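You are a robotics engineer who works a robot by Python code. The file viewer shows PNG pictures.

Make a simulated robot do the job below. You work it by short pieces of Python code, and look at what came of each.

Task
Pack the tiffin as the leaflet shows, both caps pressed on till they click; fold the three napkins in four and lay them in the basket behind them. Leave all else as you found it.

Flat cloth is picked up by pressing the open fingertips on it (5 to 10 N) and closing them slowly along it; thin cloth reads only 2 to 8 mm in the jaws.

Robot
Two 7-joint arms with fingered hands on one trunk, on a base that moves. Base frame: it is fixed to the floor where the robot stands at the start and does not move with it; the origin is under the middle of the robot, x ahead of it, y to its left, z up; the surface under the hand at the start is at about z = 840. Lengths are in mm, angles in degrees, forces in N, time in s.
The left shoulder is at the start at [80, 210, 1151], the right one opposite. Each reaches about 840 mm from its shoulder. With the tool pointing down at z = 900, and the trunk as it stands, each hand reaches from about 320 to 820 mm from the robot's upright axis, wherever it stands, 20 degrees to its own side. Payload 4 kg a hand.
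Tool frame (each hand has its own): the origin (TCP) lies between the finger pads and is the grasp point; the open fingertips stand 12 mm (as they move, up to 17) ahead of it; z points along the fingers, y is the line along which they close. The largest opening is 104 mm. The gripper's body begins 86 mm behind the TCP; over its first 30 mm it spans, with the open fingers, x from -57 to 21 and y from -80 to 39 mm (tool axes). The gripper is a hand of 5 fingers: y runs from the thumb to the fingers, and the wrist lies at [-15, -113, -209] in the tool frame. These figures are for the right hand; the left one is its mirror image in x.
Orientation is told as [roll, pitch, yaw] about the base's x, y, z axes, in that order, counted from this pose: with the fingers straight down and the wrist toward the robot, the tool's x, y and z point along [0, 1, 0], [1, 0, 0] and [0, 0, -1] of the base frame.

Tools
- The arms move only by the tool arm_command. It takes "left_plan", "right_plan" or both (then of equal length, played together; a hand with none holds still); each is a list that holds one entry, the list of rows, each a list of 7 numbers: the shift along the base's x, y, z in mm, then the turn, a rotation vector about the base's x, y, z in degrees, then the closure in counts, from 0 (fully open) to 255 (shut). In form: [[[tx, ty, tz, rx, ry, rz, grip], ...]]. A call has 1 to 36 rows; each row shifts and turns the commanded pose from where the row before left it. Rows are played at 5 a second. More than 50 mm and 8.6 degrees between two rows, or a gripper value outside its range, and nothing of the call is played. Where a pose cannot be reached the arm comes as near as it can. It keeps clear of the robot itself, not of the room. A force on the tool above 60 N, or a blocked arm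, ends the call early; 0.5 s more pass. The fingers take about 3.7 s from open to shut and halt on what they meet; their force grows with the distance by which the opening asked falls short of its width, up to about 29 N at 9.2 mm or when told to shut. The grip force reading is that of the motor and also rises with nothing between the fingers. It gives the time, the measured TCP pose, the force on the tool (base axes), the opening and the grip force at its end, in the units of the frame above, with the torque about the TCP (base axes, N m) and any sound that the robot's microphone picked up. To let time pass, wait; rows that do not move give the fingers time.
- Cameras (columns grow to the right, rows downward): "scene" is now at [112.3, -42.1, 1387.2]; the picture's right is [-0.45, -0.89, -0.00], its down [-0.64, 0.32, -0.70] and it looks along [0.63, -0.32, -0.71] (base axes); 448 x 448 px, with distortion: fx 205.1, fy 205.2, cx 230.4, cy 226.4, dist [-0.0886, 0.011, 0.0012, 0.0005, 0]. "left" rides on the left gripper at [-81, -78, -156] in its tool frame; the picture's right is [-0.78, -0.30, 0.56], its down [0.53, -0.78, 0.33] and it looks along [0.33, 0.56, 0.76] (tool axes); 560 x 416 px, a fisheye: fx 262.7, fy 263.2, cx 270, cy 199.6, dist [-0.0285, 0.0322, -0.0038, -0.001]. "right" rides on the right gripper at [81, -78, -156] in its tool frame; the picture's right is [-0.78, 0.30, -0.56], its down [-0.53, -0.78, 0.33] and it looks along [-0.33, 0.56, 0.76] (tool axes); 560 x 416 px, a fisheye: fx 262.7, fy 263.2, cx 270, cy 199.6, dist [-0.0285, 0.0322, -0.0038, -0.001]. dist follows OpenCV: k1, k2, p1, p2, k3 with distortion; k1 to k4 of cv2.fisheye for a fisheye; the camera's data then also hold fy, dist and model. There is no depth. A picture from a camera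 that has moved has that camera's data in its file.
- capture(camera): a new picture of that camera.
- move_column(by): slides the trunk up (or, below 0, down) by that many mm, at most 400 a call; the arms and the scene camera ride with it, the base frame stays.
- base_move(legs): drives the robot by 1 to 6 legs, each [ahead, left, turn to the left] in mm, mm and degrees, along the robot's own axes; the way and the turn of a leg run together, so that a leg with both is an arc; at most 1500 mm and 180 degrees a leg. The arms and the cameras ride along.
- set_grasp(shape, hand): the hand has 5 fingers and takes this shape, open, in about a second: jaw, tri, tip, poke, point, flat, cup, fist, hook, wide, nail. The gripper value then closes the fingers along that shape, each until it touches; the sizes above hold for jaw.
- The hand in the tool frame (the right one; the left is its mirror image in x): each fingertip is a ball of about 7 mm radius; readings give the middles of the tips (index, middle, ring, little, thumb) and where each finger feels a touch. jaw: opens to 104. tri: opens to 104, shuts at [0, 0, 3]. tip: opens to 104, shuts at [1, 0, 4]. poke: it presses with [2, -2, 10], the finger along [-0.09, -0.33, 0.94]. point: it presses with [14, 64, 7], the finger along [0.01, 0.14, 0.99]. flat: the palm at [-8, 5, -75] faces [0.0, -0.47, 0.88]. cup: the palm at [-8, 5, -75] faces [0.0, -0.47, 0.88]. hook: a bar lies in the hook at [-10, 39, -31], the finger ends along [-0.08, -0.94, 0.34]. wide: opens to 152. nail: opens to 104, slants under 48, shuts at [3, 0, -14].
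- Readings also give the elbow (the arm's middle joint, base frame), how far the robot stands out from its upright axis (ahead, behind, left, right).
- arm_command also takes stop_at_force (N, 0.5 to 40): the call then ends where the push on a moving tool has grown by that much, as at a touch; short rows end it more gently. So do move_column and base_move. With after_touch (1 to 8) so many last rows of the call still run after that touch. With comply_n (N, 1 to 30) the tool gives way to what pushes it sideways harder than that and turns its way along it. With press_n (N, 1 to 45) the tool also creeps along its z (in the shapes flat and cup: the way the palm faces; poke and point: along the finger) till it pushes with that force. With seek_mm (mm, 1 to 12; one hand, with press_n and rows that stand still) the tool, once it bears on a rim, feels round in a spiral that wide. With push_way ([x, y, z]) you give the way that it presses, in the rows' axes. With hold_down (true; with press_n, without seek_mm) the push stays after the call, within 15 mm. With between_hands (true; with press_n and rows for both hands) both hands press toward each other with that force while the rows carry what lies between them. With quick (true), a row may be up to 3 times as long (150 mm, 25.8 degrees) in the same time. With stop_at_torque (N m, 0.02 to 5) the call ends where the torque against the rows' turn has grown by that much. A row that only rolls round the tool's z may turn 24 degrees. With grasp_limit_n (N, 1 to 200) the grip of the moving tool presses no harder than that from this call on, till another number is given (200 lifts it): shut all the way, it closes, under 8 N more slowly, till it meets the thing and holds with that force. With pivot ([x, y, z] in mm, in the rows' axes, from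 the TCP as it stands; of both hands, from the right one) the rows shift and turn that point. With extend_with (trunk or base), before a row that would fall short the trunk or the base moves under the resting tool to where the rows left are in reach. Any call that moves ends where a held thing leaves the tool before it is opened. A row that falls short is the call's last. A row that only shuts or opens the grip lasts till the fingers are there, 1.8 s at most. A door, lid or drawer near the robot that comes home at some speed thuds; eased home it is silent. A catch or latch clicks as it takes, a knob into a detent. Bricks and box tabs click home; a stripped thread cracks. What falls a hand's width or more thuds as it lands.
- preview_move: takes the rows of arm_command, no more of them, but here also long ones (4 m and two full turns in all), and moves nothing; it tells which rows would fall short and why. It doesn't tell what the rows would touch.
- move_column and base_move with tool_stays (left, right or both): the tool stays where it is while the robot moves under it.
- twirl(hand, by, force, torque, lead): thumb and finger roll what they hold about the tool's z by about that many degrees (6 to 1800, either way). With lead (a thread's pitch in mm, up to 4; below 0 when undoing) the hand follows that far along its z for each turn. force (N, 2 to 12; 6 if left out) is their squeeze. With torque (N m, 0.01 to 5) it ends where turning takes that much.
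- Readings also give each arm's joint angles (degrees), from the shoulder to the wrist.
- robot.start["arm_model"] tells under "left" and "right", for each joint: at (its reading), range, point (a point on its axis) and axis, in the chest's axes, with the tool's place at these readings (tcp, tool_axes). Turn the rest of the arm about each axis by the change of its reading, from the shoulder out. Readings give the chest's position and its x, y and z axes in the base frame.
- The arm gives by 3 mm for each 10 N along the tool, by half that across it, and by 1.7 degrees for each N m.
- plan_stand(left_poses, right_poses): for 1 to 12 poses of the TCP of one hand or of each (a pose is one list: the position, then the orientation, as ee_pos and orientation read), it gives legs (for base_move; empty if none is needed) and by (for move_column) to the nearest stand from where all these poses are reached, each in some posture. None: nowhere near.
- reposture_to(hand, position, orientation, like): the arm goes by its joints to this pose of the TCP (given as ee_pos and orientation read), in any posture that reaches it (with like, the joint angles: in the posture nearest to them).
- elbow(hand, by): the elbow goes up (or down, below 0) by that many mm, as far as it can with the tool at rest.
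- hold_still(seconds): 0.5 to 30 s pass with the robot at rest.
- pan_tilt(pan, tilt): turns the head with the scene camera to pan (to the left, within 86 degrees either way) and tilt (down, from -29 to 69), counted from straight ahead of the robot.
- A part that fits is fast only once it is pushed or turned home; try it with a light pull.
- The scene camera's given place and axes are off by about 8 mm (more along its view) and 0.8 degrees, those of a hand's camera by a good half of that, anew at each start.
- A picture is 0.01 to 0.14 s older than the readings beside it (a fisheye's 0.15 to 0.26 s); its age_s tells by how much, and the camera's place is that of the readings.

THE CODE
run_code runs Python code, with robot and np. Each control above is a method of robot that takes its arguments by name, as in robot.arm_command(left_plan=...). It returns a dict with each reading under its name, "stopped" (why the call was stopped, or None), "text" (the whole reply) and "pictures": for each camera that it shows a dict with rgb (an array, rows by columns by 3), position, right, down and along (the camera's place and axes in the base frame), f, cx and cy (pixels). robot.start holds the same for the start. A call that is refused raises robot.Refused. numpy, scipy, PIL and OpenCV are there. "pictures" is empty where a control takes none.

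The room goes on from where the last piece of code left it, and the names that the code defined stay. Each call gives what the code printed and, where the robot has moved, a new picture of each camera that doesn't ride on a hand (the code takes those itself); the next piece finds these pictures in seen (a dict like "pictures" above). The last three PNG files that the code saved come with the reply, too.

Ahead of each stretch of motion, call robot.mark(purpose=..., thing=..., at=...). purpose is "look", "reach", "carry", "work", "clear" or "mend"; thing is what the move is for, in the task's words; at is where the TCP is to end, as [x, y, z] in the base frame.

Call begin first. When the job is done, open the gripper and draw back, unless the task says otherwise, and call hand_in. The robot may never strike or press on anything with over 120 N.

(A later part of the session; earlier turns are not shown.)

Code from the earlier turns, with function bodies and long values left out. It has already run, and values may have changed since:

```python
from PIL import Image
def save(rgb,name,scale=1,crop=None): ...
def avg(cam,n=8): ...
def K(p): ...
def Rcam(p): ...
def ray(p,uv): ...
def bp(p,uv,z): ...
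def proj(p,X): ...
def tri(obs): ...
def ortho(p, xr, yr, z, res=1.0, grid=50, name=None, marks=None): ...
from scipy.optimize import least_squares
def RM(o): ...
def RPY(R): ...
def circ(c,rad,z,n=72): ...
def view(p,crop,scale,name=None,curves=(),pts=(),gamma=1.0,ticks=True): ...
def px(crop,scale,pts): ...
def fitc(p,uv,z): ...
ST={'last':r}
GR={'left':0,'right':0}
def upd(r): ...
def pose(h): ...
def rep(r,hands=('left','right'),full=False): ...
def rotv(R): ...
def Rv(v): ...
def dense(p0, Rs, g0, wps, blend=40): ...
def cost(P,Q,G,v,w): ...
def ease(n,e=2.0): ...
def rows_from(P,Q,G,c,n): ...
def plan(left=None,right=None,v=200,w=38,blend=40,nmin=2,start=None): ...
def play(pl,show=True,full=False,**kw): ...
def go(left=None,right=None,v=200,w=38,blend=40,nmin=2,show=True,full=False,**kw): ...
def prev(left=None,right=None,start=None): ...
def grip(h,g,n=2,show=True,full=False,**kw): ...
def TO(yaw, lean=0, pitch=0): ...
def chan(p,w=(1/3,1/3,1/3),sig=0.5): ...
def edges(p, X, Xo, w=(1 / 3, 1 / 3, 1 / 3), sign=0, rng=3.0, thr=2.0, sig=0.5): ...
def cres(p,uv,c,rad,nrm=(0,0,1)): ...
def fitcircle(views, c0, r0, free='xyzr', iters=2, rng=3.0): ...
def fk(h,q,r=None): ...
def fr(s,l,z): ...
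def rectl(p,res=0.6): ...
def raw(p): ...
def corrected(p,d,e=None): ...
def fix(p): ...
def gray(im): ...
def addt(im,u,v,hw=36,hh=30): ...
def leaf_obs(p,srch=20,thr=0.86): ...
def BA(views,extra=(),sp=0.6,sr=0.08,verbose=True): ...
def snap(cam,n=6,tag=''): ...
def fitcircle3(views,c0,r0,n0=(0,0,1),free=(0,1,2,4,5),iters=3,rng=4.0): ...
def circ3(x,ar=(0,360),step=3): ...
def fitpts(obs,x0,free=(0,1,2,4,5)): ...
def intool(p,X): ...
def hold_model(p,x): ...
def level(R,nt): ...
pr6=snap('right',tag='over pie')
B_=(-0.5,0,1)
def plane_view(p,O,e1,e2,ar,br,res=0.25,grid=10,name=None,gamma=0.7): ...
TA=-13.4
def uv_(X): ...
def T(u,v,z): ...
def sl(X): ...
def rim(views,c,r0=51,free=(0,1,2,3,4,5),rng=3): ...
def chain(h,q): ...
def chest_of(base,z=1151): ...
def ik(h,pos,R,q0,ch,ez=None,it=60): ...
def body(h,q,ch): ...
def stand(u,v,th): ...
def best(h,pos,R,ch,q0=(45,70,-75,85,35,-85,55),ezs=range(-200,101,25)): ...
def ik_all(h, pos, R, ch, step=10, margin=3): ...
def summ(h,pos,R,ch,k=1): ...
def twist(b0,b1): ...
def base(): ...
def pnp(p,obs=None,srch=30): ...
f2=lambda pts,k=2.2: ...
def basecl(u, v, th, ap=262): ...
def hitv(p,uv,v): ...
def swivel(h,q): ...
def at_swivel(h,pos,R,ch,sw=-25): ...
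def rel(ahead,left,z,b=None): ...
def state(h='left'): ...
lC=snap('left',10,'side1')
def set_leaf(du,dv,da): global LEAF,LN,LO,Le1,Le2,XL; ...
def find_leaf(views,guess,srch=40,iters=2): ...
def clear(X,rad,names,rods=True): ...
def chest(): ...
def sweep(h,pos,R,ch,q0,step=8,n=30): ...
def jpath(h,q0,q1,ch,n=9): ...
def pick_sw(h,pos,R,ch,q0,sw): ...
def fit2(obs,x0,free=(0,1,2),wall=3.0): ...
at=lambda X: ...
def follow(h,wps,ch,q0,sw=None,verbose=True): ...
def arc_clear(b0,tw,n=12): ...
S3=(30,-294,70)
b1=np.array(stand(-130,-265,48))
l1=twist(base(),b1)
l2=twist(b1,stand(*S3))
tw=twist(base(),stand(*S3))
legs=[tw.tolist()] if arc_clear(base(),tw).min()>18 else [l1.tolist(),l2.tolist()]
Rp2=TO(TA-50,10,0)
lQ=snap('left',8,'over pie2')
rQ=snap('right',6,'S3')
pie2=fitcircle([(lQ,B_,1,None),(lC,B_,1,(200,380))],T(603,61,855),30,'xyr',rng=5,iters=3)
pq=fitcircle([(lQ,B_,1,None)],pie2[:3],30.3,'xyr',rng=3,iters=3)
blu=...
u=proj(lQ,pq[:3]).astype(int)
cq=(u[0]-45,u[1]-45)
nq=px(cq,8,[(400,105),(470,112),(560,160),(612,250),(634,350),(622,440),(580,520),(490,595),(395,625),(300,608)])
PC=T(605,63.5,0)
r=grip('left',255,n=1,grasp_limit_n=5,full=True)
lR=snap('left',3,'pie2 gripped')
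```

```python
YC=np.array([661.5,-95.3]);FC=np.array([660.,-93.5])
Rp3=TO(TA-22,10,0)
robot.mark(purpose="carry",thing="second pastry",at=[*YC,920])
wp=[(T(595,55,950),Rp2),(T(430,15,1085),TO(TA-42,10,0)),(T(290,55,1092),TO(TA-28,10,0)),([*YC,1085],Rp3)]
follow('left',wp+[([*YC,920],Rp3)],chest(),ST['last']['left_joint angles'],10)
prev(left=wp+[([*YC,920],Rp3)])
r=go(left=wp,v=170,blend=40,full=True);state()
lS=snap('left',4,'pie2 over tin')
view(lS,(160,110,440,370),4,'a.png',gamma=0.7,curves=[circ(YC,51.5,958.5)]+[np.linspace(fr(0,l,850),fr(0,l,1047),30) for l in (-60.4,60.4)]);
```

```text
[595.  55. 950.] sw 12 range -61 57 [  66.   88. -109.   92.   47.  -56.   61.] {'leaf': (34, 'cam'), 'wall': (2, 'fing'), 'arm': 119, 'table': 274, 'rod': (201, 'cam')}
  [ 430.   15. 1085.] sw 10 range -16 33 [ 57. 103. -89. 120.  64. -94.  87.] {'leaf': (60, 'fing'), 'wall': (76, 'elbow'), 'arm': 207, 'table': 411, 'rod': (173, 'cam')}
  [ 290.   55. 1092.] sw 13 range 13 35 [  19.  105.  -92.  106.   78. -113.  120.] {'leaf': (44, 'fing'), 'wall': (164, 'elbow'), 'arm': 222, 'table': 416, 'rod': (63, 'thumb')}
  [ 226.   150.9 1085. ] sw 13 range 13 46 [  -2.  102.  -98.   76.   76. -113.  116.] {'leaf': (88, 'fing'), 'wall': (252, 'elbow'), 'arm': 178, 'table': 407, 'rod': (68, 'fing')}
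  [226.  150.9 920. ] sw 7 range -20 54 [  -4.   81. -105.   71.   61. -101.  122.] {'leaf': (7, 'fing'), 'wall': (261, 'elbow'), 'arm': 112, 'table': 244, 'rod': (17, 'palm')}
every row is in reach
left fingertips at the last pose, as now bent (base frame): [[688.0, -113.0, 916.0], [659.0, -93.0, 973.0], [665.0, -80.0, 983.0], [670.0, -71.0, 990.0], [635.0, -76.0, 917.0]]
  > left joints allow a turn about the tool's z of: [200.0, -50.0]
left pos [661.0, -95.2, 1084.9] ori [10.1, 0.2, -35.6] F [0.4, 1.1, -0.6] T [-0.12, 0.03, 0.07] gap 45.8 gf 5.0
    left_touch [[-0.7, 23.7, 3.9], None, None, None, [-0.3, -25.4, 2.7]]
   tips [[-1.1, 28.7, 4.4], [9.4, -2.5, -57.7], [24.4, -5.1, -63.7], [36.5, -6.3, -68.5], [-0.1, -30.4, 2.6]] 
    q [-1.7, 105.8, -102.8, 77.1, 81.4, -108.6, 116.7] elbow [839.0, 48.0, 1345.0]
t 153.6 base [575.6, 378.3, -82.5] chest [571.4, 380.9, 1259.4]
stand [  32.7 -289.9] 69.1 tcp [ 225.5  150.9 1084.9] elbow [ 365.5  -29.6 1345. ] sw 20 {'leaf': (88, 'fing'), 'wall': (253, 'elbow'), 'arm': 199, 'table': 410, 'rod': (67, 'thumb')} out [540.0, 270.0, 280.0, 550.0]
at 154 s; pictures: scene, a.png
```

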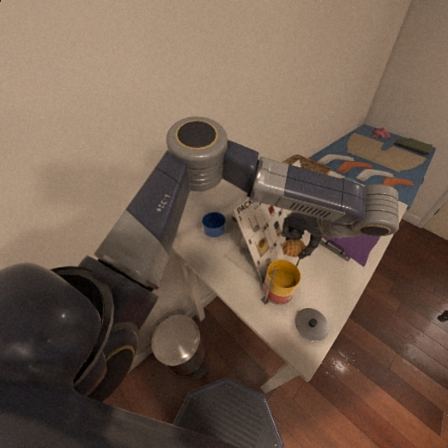

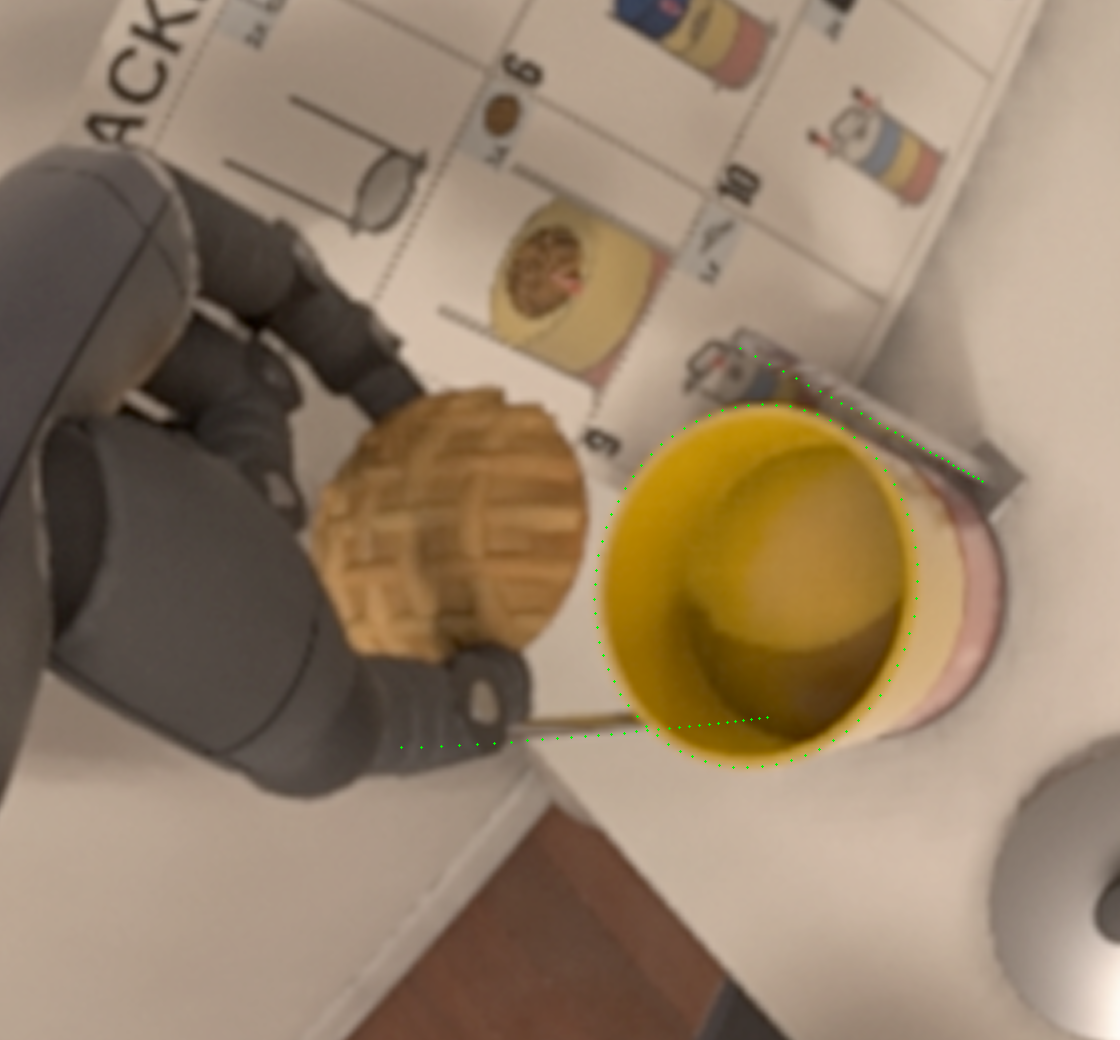

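```python
c2=YC+2*Rp3[:2,1]
r=go(left=[([*c2,945],Rp3)],v=110,show=False);state()
r=go(left=[([*c2,917],Rp3)],v=25,stop_at_force=5,full=True)
robot.mark(purpose="clear",thing="second pastry",at=[*YC,1085])
r=grip('left',130,n=1,full=True)
lT=snap('left',3,'pie2 in');rT=snap('right',4)
view(lT,(160,110,440,370),4,'a.png',gamma=0.7)
u=proj(rT,[*YC,930]).astype(int);view(rT,(u[0]-50,max(0,u[1]-50),u[0]+50,u[1]+50),8,'b.png',gamma=0.7);
```

```text
stand [  32.7 -289.9] 69.1 tcp [229.2 151.6 945.2] elbow [ 353.2  -12.3 1280. ] sw 22 {'leaf': (16, 'fing'), 'wall': (263, 'elbow'), 'arm': 145, 'table': 270, 'rod': (17, 'palm')} out [540.0, 270.0, 280.0, 550.0]
STOPPED: stopped in row 7 (left hand): the force on the tool changed by as much as was asked; the commanded pose now lies on the row's line, as far along as the tool got
  > left joints allow a turn about the tool's z of: [210.0, -70.0]
  > stopped in row 7 (left hand): the force on the tool changed by as much as was asked; the commanded pose now lies on the row's line, as far along as the tool got
left pos [663.5, -96.9, 928.6] ori [9.7, -0.2, -35.3] F [0.0, 2.0, -0.3] T [-0.14, 0.04, -0.08] gap 44.0 gf 5.2
    left_touch [[1.1, 24.1, 3.3], None, None, None, [1.4, -24.2, 2.8]]
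   tips [[-0.1, 28.1, 4.3], [9.4, -2.5, -57.7], [24.4, -5.1, -63.7], [36.5, -6.3, -68.5], [1.0, -31.5, 2.9]] 
    q [-5.8, 90.5, -117.3, 73.0, 73.6, -93.4, 125.8] elbow [818.0, 33.0, 1272.0]
t 158.3 base [575.6, 378.3, -82.5] chest [571.1, 380.6, 1260.1]
  > left joints allow a turn about the tool's z of: [210.0, -70.0]
left pos [663.5, -96.7, 928.8] ori [9.7, -0.2, -35.3] F [-0.3, 1.9, 0.1] T [-0.12, 0.08, -0.04] gap 52.5 gf 0.1
    left_mean force [-0.19, 2.03, 0.12]
    left_touch [[-5.1, 45.2, -25.7], None, None, None, [-0.6, -48.9, -27.2]]
   tips [[-0.3, 29.9, 3.7], [9.4, -2.5, -57.7], [24.4, -5.1, -63.7], [36.5, -6.3, -68.5], [-0.2, -30.6, 3.0]] 
    q [-5.8, 90.5, -117.3, 72.9, 73.6, -93.4, 125.8] elbow [818.0, 33.0, 1272.0]
t 161.4 base [575.6, 378.3, -82.5] chest [571.1, 381.0, 1260.2]
at 161 s; pictures: scene, a.png, b.png
```

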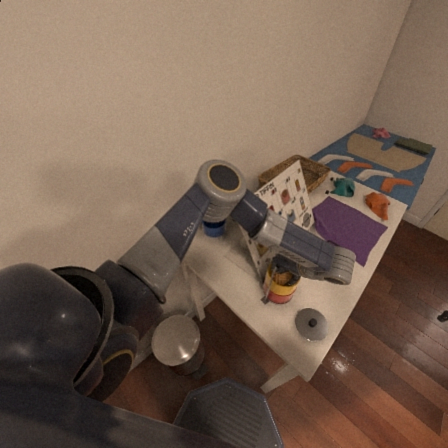

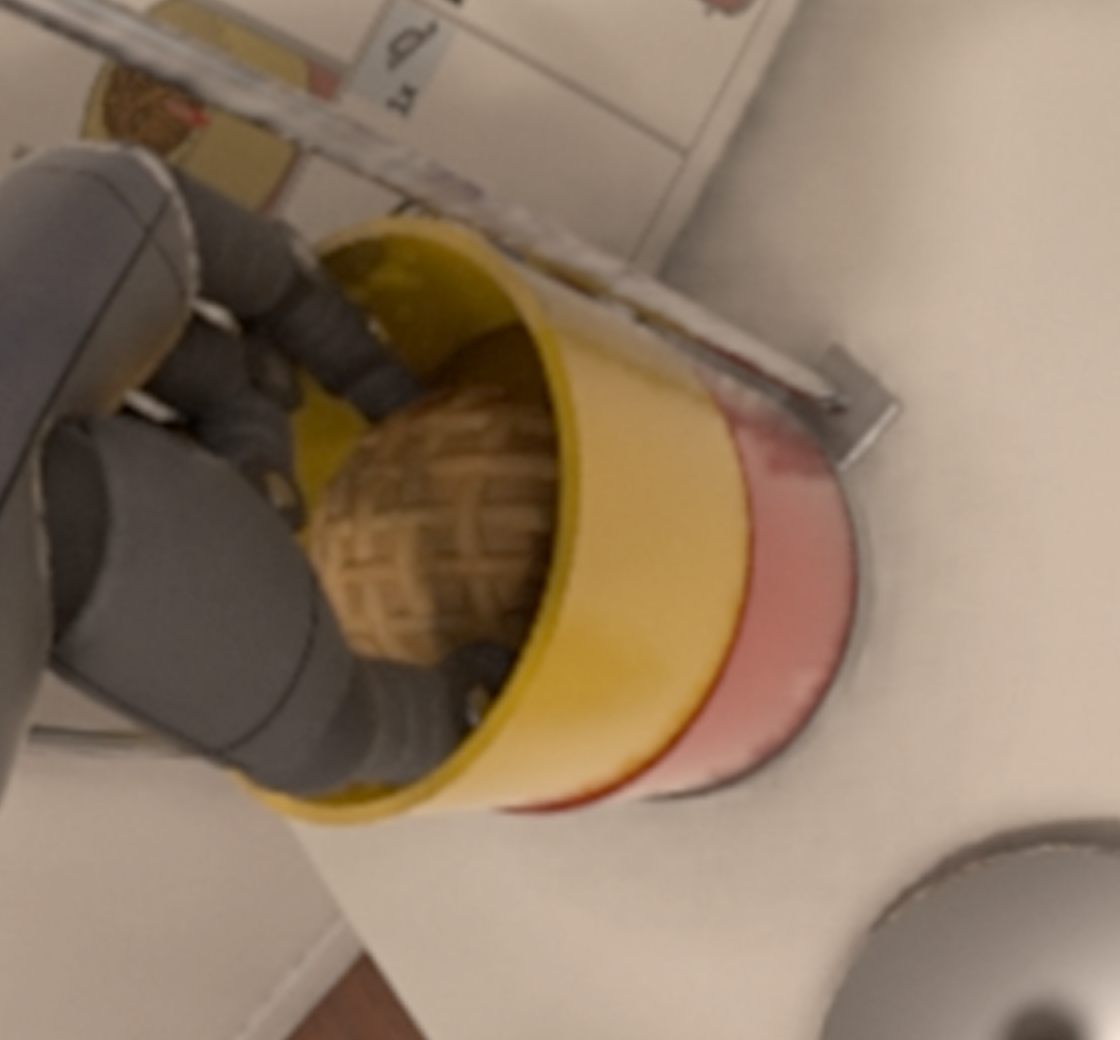

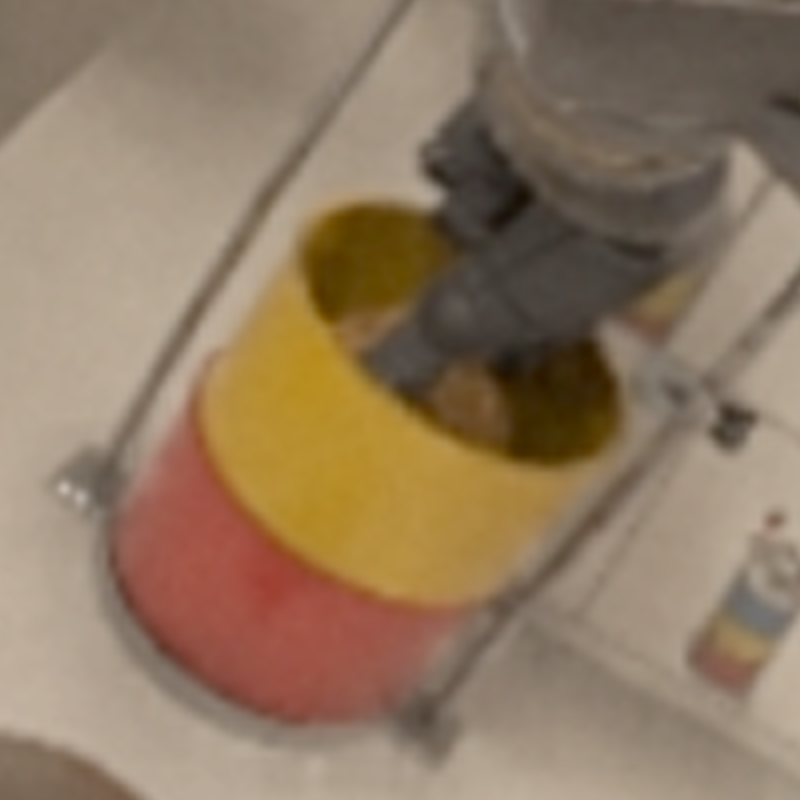

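```python
r=grip('left',144,n=2,full=True)
rows=[[0,0,3,0,0,0,144]]*5
r=play({'left':rows},full=True)
lU=snap('left',3);rU=snap('right',4)
a=view(rT,(u[0]-50,max(0,u[1]-50),u[0]+50,u[1]+50),7,gamma=0.7);b=view(rU,(u[0]-50,max(0,u[1]-50),u[0]+50,u[1]+50),7,gamma=0.7)
Image.fromarray(np.hstack([a,b])).save('b.png')
view(lU,(160,110,440,370),4,'a.png',gamma=0.7);
```

```text
> left joints allow a turn about the tool's z of: [210.0, -70.0]
left pos [663.5, -96.8, 928.7] ori [10.0, 0.0, -35.3] F [0.8, 0.9, 0.4] T [-0.24, 0.02, 0.01] gap 43.5 gf 1.6
    left_mean force [0.27, 1.37, 0.45]
    left_touch [[0.3, 21.9, 5.3], None, None, None, [0.2, -27.1, 5.1]]
   tips [[0.3, 26.6, 4.2], [9.6, -2.6, -55.1], [25.1, -6.1, -62.7], [37.5, -5.8, -66.9], [0.1, -34.1, 3.5]] 
    q [-5.8, 90.4, -117.2, 72.7, 73.8, -93.5, 125.4] elbow [818.0, 33.0, 1272.0]
t 162.3 base [575.6, 378.3, -82.5] chest [571.1, 380.8, 1260.2]
  > left joints allow a turn about the tool's z of: [210.0, -70.0]
left pos [664.1, -96.8, 943.8] ori [10.0, 0.2, -35.3] F [-0.1, -0.3, -1.3] T [0.03, -0.03, -0.01] gap 45.4 gf 0.9
    left_touch [[-0.2, 22.3, 4.4], None, None, None, [1.0, -29.8, 6.0]]
   tips [[0.4, 27.8, 5.5], [7.9, -3.9, -48.6], [24.4, -5.6, -57.3], [36.6, -7.0, -62.8], [-0.6, -36.4, 3.6]] 
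    q [-5.0, 92.0, -115.8, 73.9, 74.5, -94.9, 124.7] elbow [822.0, 34.0, 1280.0]
t 163.7 base [575.6, 378.3, -82.5] chest [571.2, 380.8, 1260.2]
at 164 s; pictures: scene, b.png, a.png
```

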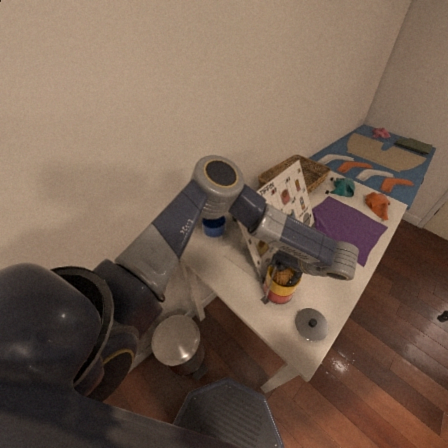

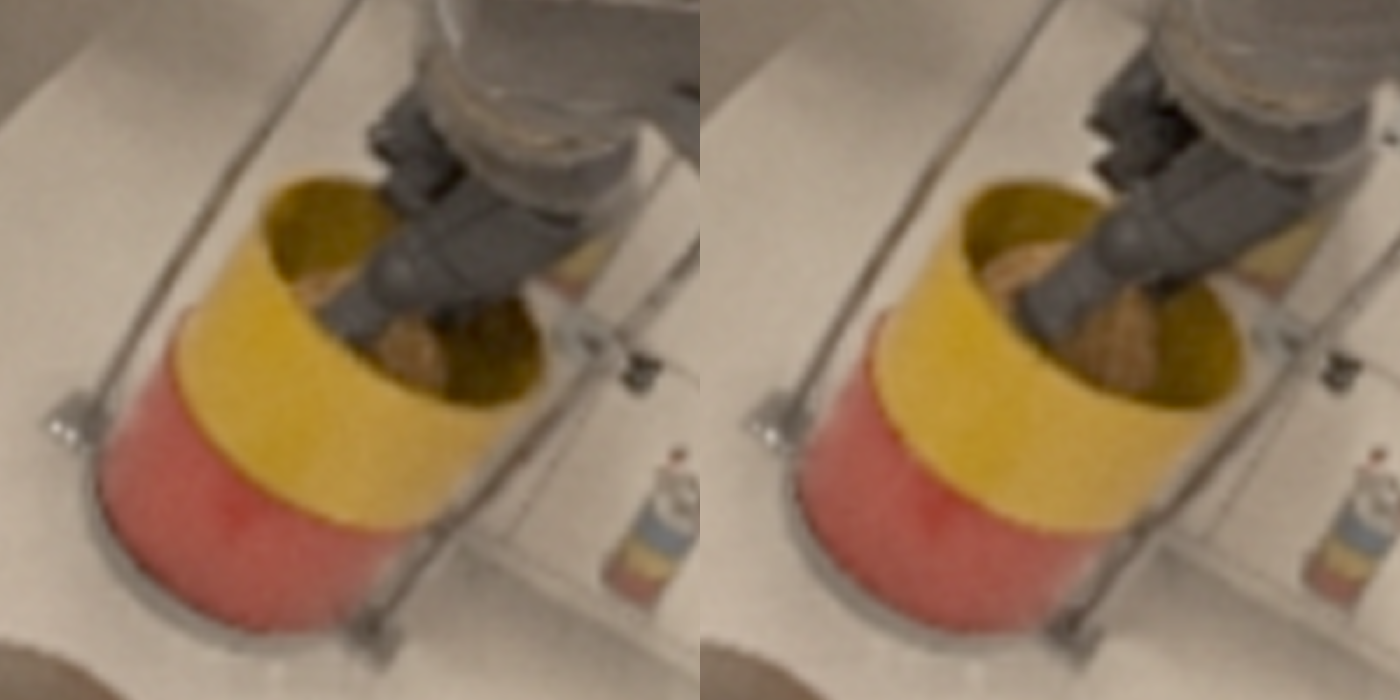

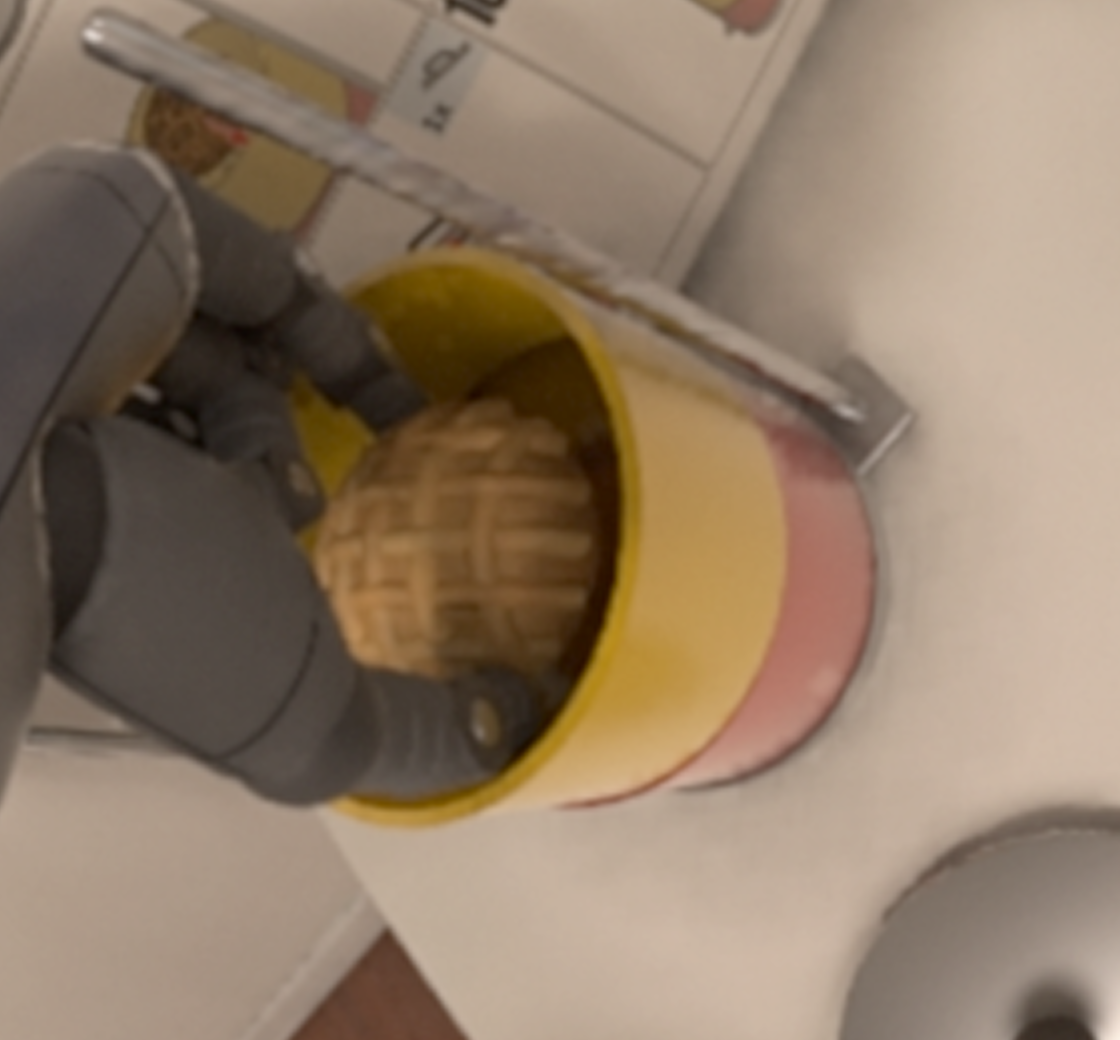

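```python
d=1.5*Rp3[:,1]
r=play({'left':[[d[0],d[1],0,0,0,0,133],[0,0,0,0,0,0,133]]},full=True)
p,R=pose('left')
r=go(left=[(p+[0,0,25],R,133)],v=40,show=False)
r=go(left=[([*YC,1085],Rp3,110)],v=150,full=True)
lV=snap('left',6,'after pie2');rV=snap('right',6)
a=view(rQ,(u[0]-50,max(0,u[1]-50),u[0]+50,u[1]+50),7,gamma=0.7);b=view(rV,(u[0]-50,max(0,u[1]-50),u[0]+50,u[1]+50),7,gamma=0.7)
Image.fromarray(np.hstack([a,b])).save('b.png')
view(lV,(280,170,440,330),6,'a.png',gamma=0.7,curves=[circ(YC,51.5,958.5)]);
```

```text
> left joints allow a turn about the tool's z of: [210.0, -70.0]
left pos [664.6, -97.5, 943.8] ori [10.0, 0.2, -35.3] F [-0.6, 0.6, -0.6] T [-0.03, -0.11, 0.1] gap 50.3 gf 0.1
    left_touch [[-3.0, 44.6, -10.4], None, None, None, None]
   tips [[0.0, 31.4, 4.2], [8.8, -4.2, -48.0], [24.4, -7.0, -56.0], [36.6, -7.0, -62.8], [-0.1, -37.1, 2.6]] 
    q [-5.0, 92.0, -115.8, 73.8, 74.5, -94.8, 124.5] elbow [822.0, 34.0, 1279.0]
t 164.6 base [575.6, 378.3, -82.5] chest [571.2, 380.9, 1260.2]
  > left joints allow a turn about the tool's z of: [200.0, -50.0]
left pos [661.9, -95.9, 1085.3] ori [10.0, 0.1, -35.3] F [1.1, 0.4, -0.5] T [-0.06, 0.16, -0.05] gap 57.5 gf 0.0
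   tips [[0.1, 36.1, 4.8], [7.6, -3.9, -46.9], [25.1, -6.8, -55.1], [35.5, -7.9, -62.6], [0.6, -36.5, 3.0]] 
    q [-2.3, 108.3, -106.3, 77.1, 84.8, -105.9, 117.2] elbow [836.0, 52.0, 1360.0]
t 167.9 base [575.6, 378.3, -82.5] chest [571.1, 381.0, 1260.0]
at 168 s; pictures: scene, b.png, a.png
```

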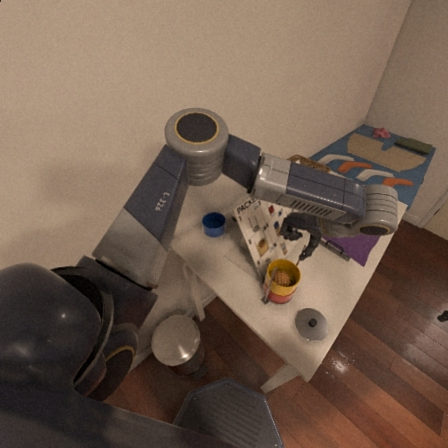

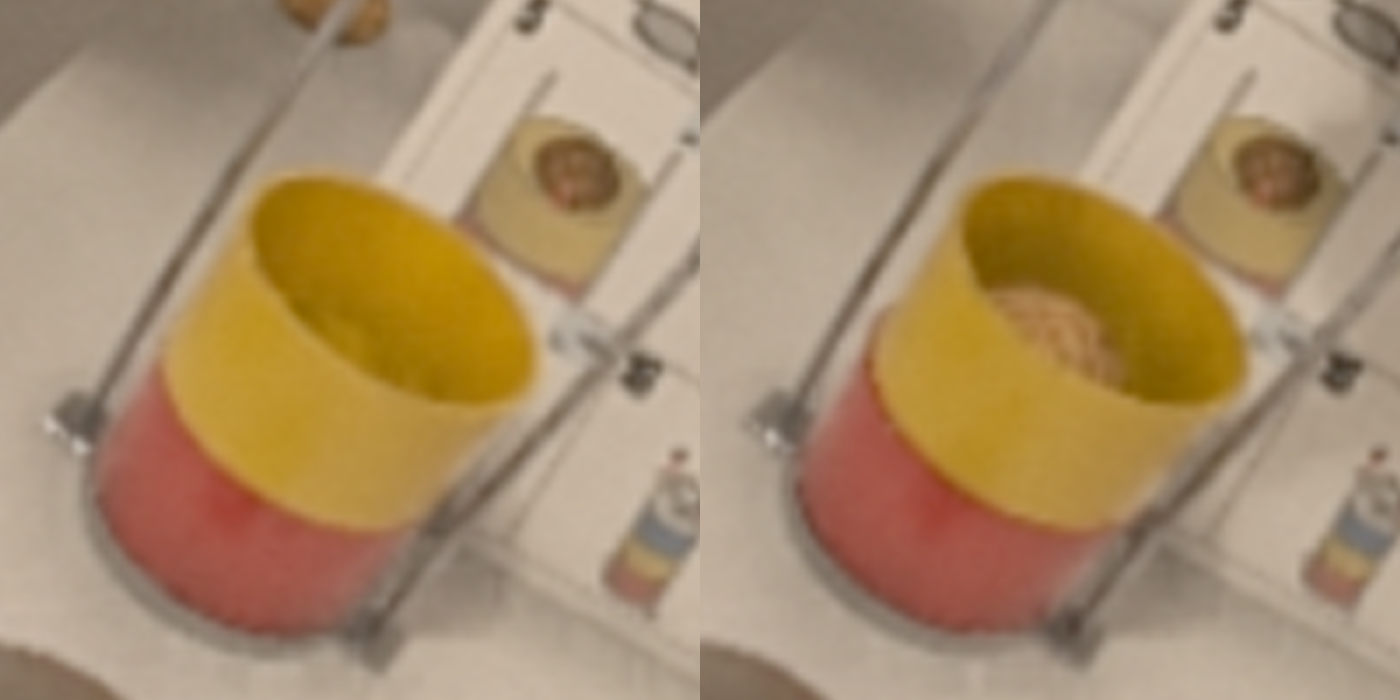

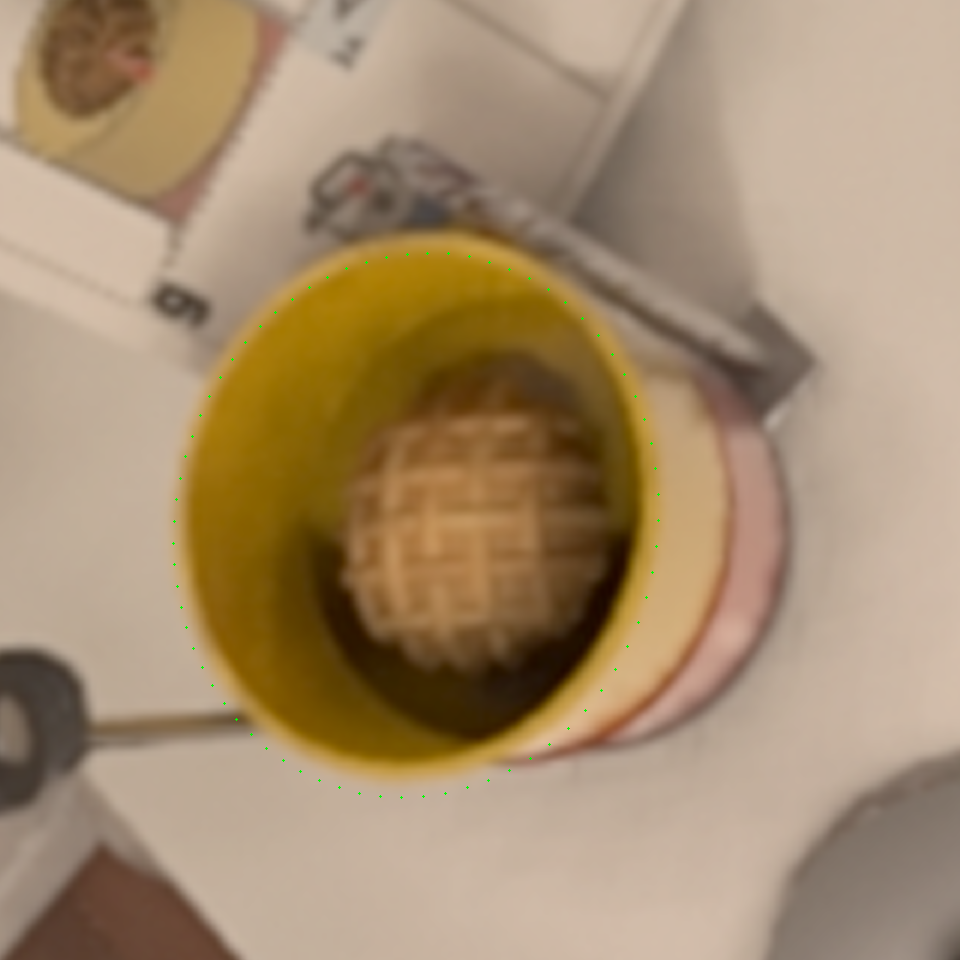

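```python
def far_arc(p,c,half=75):
    d=np.array(c[:2])-p['position'][:2];a=np.degrees(np.arctan2(d[1],d[0]));return a
def rim_auto(views,x0,free=(0,1,2,4,5),rng=4.0,iters=4,wall=3.0,show=True):
    # views: (p, w_outer, w_inner, far half-angle, excluded angle ranges); outer edge on the far side, inner edge on the near side
    x=np.array(x0,float);fi=list(free)
    for it in range(iters):
        obs=[]
        for p,wo,wi,half,ex in views:
            a=far_arc(p,x)
            for ar,inner,w in (((a-half,a+half),0,wo),((a+half+15,a+345-half),1,wi)):
                if w is None: continue
                y=x-[0,0,0,wall*inner,0,0];ang=np.arange(*ar,3)
                uv,idx=edges(p,circ3(y,ar),circ3(y+[0,0,0,1,0,0],ar),w,1,rng if it==0 else 1.6)
                if not len(idx): continue
                k=np.array([not any((ang[i]-e0)%360<(e1-e0)%360 for e0,e1 in ex) for i in idx])
                if k.any(): obs.append((p,uv[k],inner))
        def f(v):
            y=x.copy();y[fi]=v
            return np.concatenate([cres(p,uv,y[:3],y[3]-wall*inner,(y[4],y[5],1)) for p,uv,inner in obs])
        s=least_squares(f,x[fi],loss='cauchy',f_scale=0.3,x_scale=[1 if i<4 else 0.02 for i in fi]);x[fi]=s.x
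    if show: print('rim',np.round(x[:4],2).tolist(),'sl',sl(x[:2]),'tilt',np.round(np.degrees(x[4:]),2).tolist(),'n',[len(o[1]) for o in obs],'mad',round(float(np.median(np.abs(s.fun))),2))
    return x
Bl=(0,0,1);Lum=(0.3,0.3,0.4)
yb=rim_auto([(lS,Bl,Lum,100,[]),(rQ,Bl,Lum,90,[])],[*YC,958.5,51.5,0,0])
ya=rim_auto([(lV,Bl,Lum,100,[]),(rV,Bl,Lum,90,[])],[*(YC+[3,-2]),958.5,51.5,0,0])
rim_auto([(lS,Bl,Lum,100,[])],yb);rim_auto([(lV,Bl,Lum,100,[])],ya);rim_auto([(rQ,Bl,Lum,90,[])],yb);rim_auto([(rV,Bl,Lum,90,[])],ya)
view(lV,(280,170,440,330),6,'a.png',gamma=0.7,curves=[circ3(ya)]);
```

```text
rim [661.33, -95.26, 957.48, 51.5] sl [ 1.8 -1.2] tilt [1.78, 0.26] n [50, 44, 60, 50] mad 0.46
rim [663.04, -98.23, 957.35, 51.5] sl [ 4.4 -3.5] tilt [1.73, 0.07] n [56, 44, 60, 50] mad 0.42
rim [662.86, -94.37, 952.51, 51.5] sl [3.  0.1] tilt [0.79, -0.94] n [63, 44] mad 0.23
rim [664.23, -97.76, 953.87, 51.5] sl [ 5.4 -2.6] tilt [0.74, -1.34] n [62, 44] mad 0.24
rim [679.59, -100.15, 946.94, 51.5] sl [20.7  0.2] tilt [-0.44, 0.49] n [60, 50] mad 0.36
rim [672.28, -100.39, 952.42, 51.5] sl [13.9 -2.4] tilt [0.08, 0.76] n [60, 50] mad 0.35
at 168 s; pictures: a.png
```

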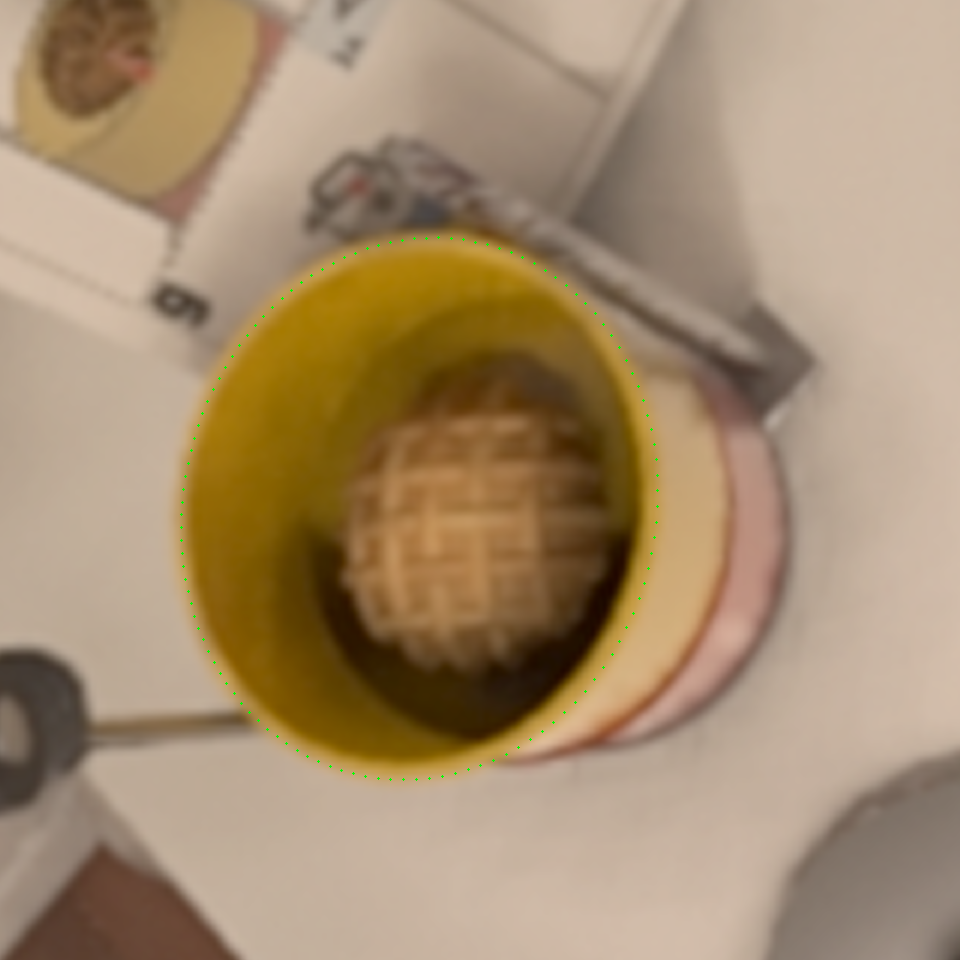

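```python
YC=ya[:2].copy()
robot.mark(purpose="reach",thing="blue tin",at=T(590,183,888).tolist())
r=upd(robot.set_grasp(shape='wide',hand='left'));GR['left']=0
Rb_=TO(TA-80,5,1)
BT=T(596.7,182.9,0)-6.5*Rb_[:,0]*[1,1,0]
wp=[(T(290,45,1092),TO(TA-30,7,0),15),(T(440,0,1080),TO(TA-48,5,0),30),(T(570,80,985),TO(TA-72,5,0),42),([BT[0],BT[1],930],Rb_,46)]
follow('left',[w[:2] for w in wp]+[([BT[0],BT[1],889],Rb_)],chest(),ST['last']['left_joint angles'],15)
r=go(left=wp,v=180,full=True);state()
lW=snap('left',6,'over blue')
Rd=(1,0,0)
blu=rim_auto([(lW,Rd,Lum,70,[(10,130)])],[*T(596.7,182.9,900),51.5,0,0],(0,1),rng=3);print(uv_(blu[:3]))
view(lW,(180,110,400,380),4,'a.png',gamma=0.7,curves=[circ3(blu)]);
```

```text
[ 290.   45. 1092.] sw 15 range 10 32 [  23.  107.  -92.  112.   79. -109.  122.] {'leaf': (49, 'fing'), 'wall': (155, 'elbow'), 'arm': 236, 'table': 417, 'rod': (74, 'thumb')}
  [ 440.   -0. 1080.] sw 18 range -32 32 [ 70. 109. -92. 125.  67. -75.  83.] {'leaf': (75, 'fing'), 'wall': (82, 'elbow'), 'arm': 222, 'table': 412, 'rod': (194, 'cam')}
  [570.  80. 985.] sw 17 range -61 59 [  68.   95. -109.   91.   71.  -39.   31.] {'leaf': (66, 'cam'), 'wall': (40, 'fing'), 'arm': 153, 'table': 311, 'rod': (216, 'cam')}
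  [590.3 184.  930. ] sw 13 range -67 53 [  50.   84. -108.   61.   85.  -33.    5.] {'leaf': (35, 'cam'), 'wall': (27, 'fing'), 'arm': 111, 'table': 253, 'rod': (221, 'cam')}
  [590.3 184.  889. ] sw 12 range -67 52 [  48.   79. -110.   57.   84.  -30.    4.] {'leaf': (55, 'cam'), 'wall': (27, 'fing'), 'arm': 110, 'table': 212, 'rod': (218, 'cam')}
  > left joints allow a turn about the tool's z of: [60.0, -120.0]
left pos [1008.2, -211.7, 929.8] ori [5.1, -1.0, -93.4] F [0.9, 1.3, 0.4] T [-0.07, 0.14, -0.02] gap 123.8 gf 0.0
   tips [[-5.8, 69.5, -3.2], [10.4, 70.1, -2.5], [26.4, 70.2, -6.1], [43.2, 65.9, -26.5], [0.0, -70.0, -4.4]] 
    q [51.8, 78.1, -97.9, 62.2, 75.4, -39.6, 3.6] elbow [1054.1, 199.0, 1201.0]
t 173.5 base [575.6, 378.3, -82.5] chest [572.8, 381.1, 1260.4]
stand [  32.7 -289.9] 69.1 tcp [590.3 183.8 929.8] elbow [ 539.7 -226.3 1201. ] sw 0 {'leaf': (35, 'cam'), 'wall': (26, 'fing'), 'arm': 113, 'table': 254, 'rod': (221, 'cam')} out [730.0, 270.0, 520.0, 550.0]
rim [1015.34, -212.71, 900.0, 51.5] sl [374.8   4.9] tilt [0.0, 0.0] n [29, 22] mad 0.13
[597.4 183.1 900. ]
at 174 s; pictures: scene, a.png
```

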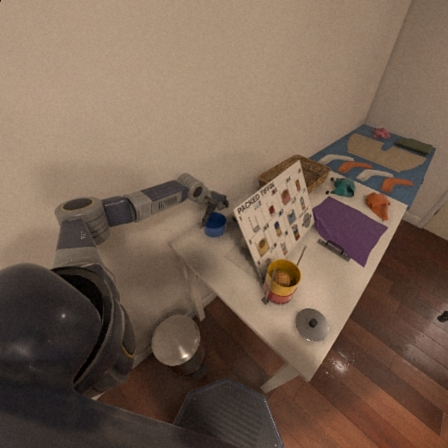

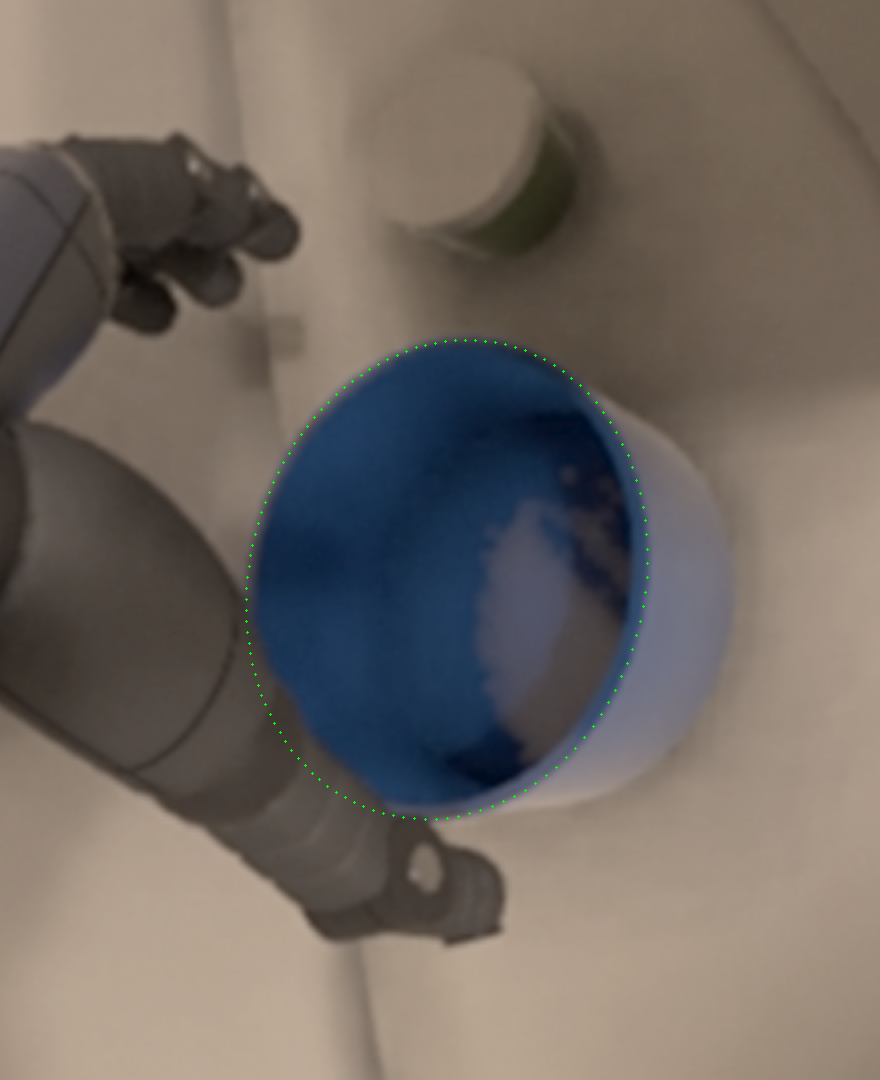

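```python
BT=blu[:3]-6.5*Rb_[:,0]*[1,1,0]+1.5*Rb_[:,1]
r=go(left=[([BT[0],BT[1],887.5],Rb_)],v=60,show=False)
r=grip('left',255,n=2,grasp_limit_n=14,full=True)
lX=snap('left',4,'blue gripped')
view(lX,(180,110,400,380),4,'a.png',gamma=0.7,curves=[circ3(blu)]);
Rb2=TO(TA-28,5,1)
wp=[([BT[0],BT[1],925],Rb_),(T(575,70,985),TO(TA-72,5,1)),(T(440,-5,1100),TO(TA-50,5,1)),(T(290,30,1122),TO(TA-34,5,1)),(fr(3,-7,1120),Rb2)]
follow('left',wp+[(fr(3,-7,1002),Rb2)],chest(),ST['last']['left_joint angles'],15)
prev(left=wp+[(fr(3,-7,1002),Rb2)]);
```

```text
> left joints allow a turn about the tool's z of: [0.0, 0.0]
left pos [1007.8, -214.6, 890.0] ori [4.6, -1.5, -93.3] F [1.6, 0.0, 5.0] T [-0.11, 0.27, -0.02] gap 100.7 gf 14.1
    left_mean force [1.91, 0.95, 1.16]
    left_touch [[-5.2, 47.6, -8.2], [11.4, 49.3, 3.7], [25.6, 46.0, -0.2], None, [-1.4, -52.2, -10.2]]
   tips [[-6.2, 56.1, 4.6], [10.9, 53.9, 3.9], [28.0, 50.7, 0.8], [41.8, 44.3, -12.6], [-0.1, -60.4, 1.1]] 
    q [50.3, 72.9, -98.0, 57.5, 74.3, -35.7, 0.8] elbow [1045.0, 195.0, 1175.0]
t 177.2 base [575.6, 378.3, -82.5] chest [572.3, 381.4, 1260.5]
  [591.3 185.8 925. ] sw 17 range -78 52 [  48.   85. -112.   60.   89.  -31.    5.] {'leaf': (38, 'cam'), 'wall': (26, 'fing'), 'arm': 111, 'table': 248, 'rod': (221, 'cam')}
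  [575.  70. 985.] sw 15 range -53 59 [  71.   94. -108.   93.   70.  -39.   30.] {'leaf': (78, 'cam'), 'wall': (35, 'fing'), 'arm': 164, 'table': 310, 'rod': (222, 'cam')}
  [ 440.   -5. 1100.] sw 13 range -31 30 [ 72. 107. -85. 126.  68. -79.  77.] {'leaf': (78, 'fing'), 'wall': (79, 'elbow'), 'arm': 241, 'table': 432, 'rod': (212, 'thumb')}
  [ 290.   30. 1122.] sw 14 range 14 29 [  27.  109.  -85.  117.   80. -111.  119.] {'leaf': (70, 'fing'), 'wall': (145, 'elbow'), 'arm': 262, 'table': 446, 'rod': (105, 'thumb')}
  [ 226.4  156.8 1120. ] sw 15 range 9 37 [   2.  106.  -95.   82.   75. -109.  113.] {'leaf': (104, 'fing'), 'wall': (237, 'elbow'), 'arm': 203, 'table': 432, 'rod': (85, 'fing')}
  [ 226.4  156.8 1002. ] sw 14 range -7 59 [   1.   94. -105.   83.   66. -100.  121.] {'leaf': (46, 'fing'), 'wall': (238, 'elbow'), 'arm': 151, 'table': 325, 'rod': (34, 'palm')}
every row is in reach
left fingertips at the last pose, as now bent (base frame): [[700.0, -142.0, 996.0], [709.0, -128.0, 997.0], [718.0, -113.0, 1002.0], [721.0, -99.0, 1017.0], [616.0, -59.0, 998.0]]
at 177 s; pictures: scene, a.png
```

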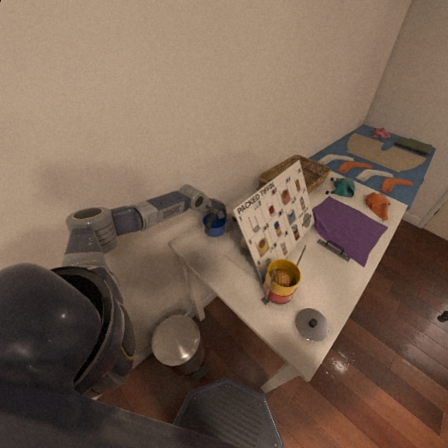

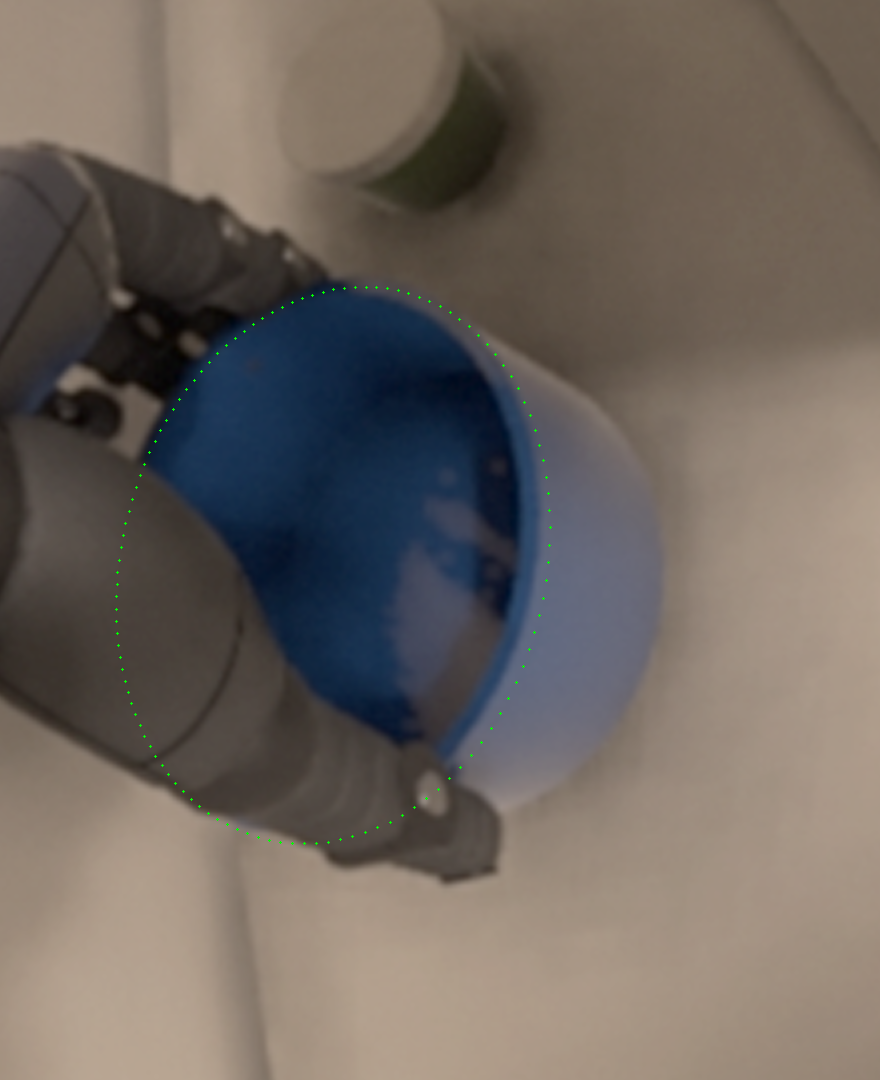

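```python
robot.mark(purpose="carry",thing="blue tin",at=fr(3,-9,1002).tolist())
wp[2]=(T(440,10,1100),TO(TA-50,5,1))
r=go(left=wp,v=170,full=True);state()
lY=snap('left',8,'blue over stack');rY=snap('right',6)
view(lY,(180,110,440,370),4,'a.png',gamma=0.7,curves=[circ(YC,51.5,957.5)]);
c=lY['tcp']+lY['R']@[8,-2,-11]
bh=rim_auto([(lY,Rd,Lum,75,[(100,215)])],[*c,51.5,0,0],rng=3)
view(lY,(180,110,440,370),4,'a.png',gamma=0.7,curves=[circ(YC,51.5,957.5),circ3(bh)]);
u=proj(rY,[*YC,1030]).astype(int);print(u)
view(rY,(u[0]-90,0,u[0]+90,150),6,'b.png',gamma=0.7,curves=[circ3(bh)]);
```

```text
> left joints allow a turn about the tool's z of: [190.0, -40.0]
left pos [661.1, -99.9, 1117.8] ori [5.3, -0.9, -41.8] F [1.0, 0.0, -1.1] T [0.08, 0.12, 0.08] gap 99.8 gf 14.1
    left_touch [[-5.2, 47.9, -7.2], [10.6, 51.0, 3.5], [25.4, 47.1, 0.3], None, [0.0, -50.7, -9.4]]
   tips [[-6.1, 54.8, 4.6], [10.9, 53.9, 3.9], [27.6, 51.9, 0.5], [41.9, 45.4, -14.6], [0.0, -59.2, 2.4]] 
    q [2.9, 106.7, -95.2, 83.3, 75.5, -109.2, 113.6] elbow [862.0, 54.0, 1348.0]
t 182.5 base [575.6, 378.3, -82.5] chest [571.4, 380.8, 1260.4]
stand [  32.7 -289.9] 69.1 tcp [ 226.7  155.5 1117.8] elbow [ 386.5  -40.8 1348. ] sw 15 {'leaf': (102, 'fing'), 'wall': (234, 'elbow'), 'arm': 205, 'table': 434, 'rod': (82, 'thumb')} out [550.0, 270.0, 300.0, 550.0]
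rim [661.34, -94.43, 1133.49, 51.5] sl [ 1.6 -0.4] tilt [2.42, 2.6] n [22, 19] mad 0.12
[248  78]
at 183 s; pictures: scene, a.png, b.png
```

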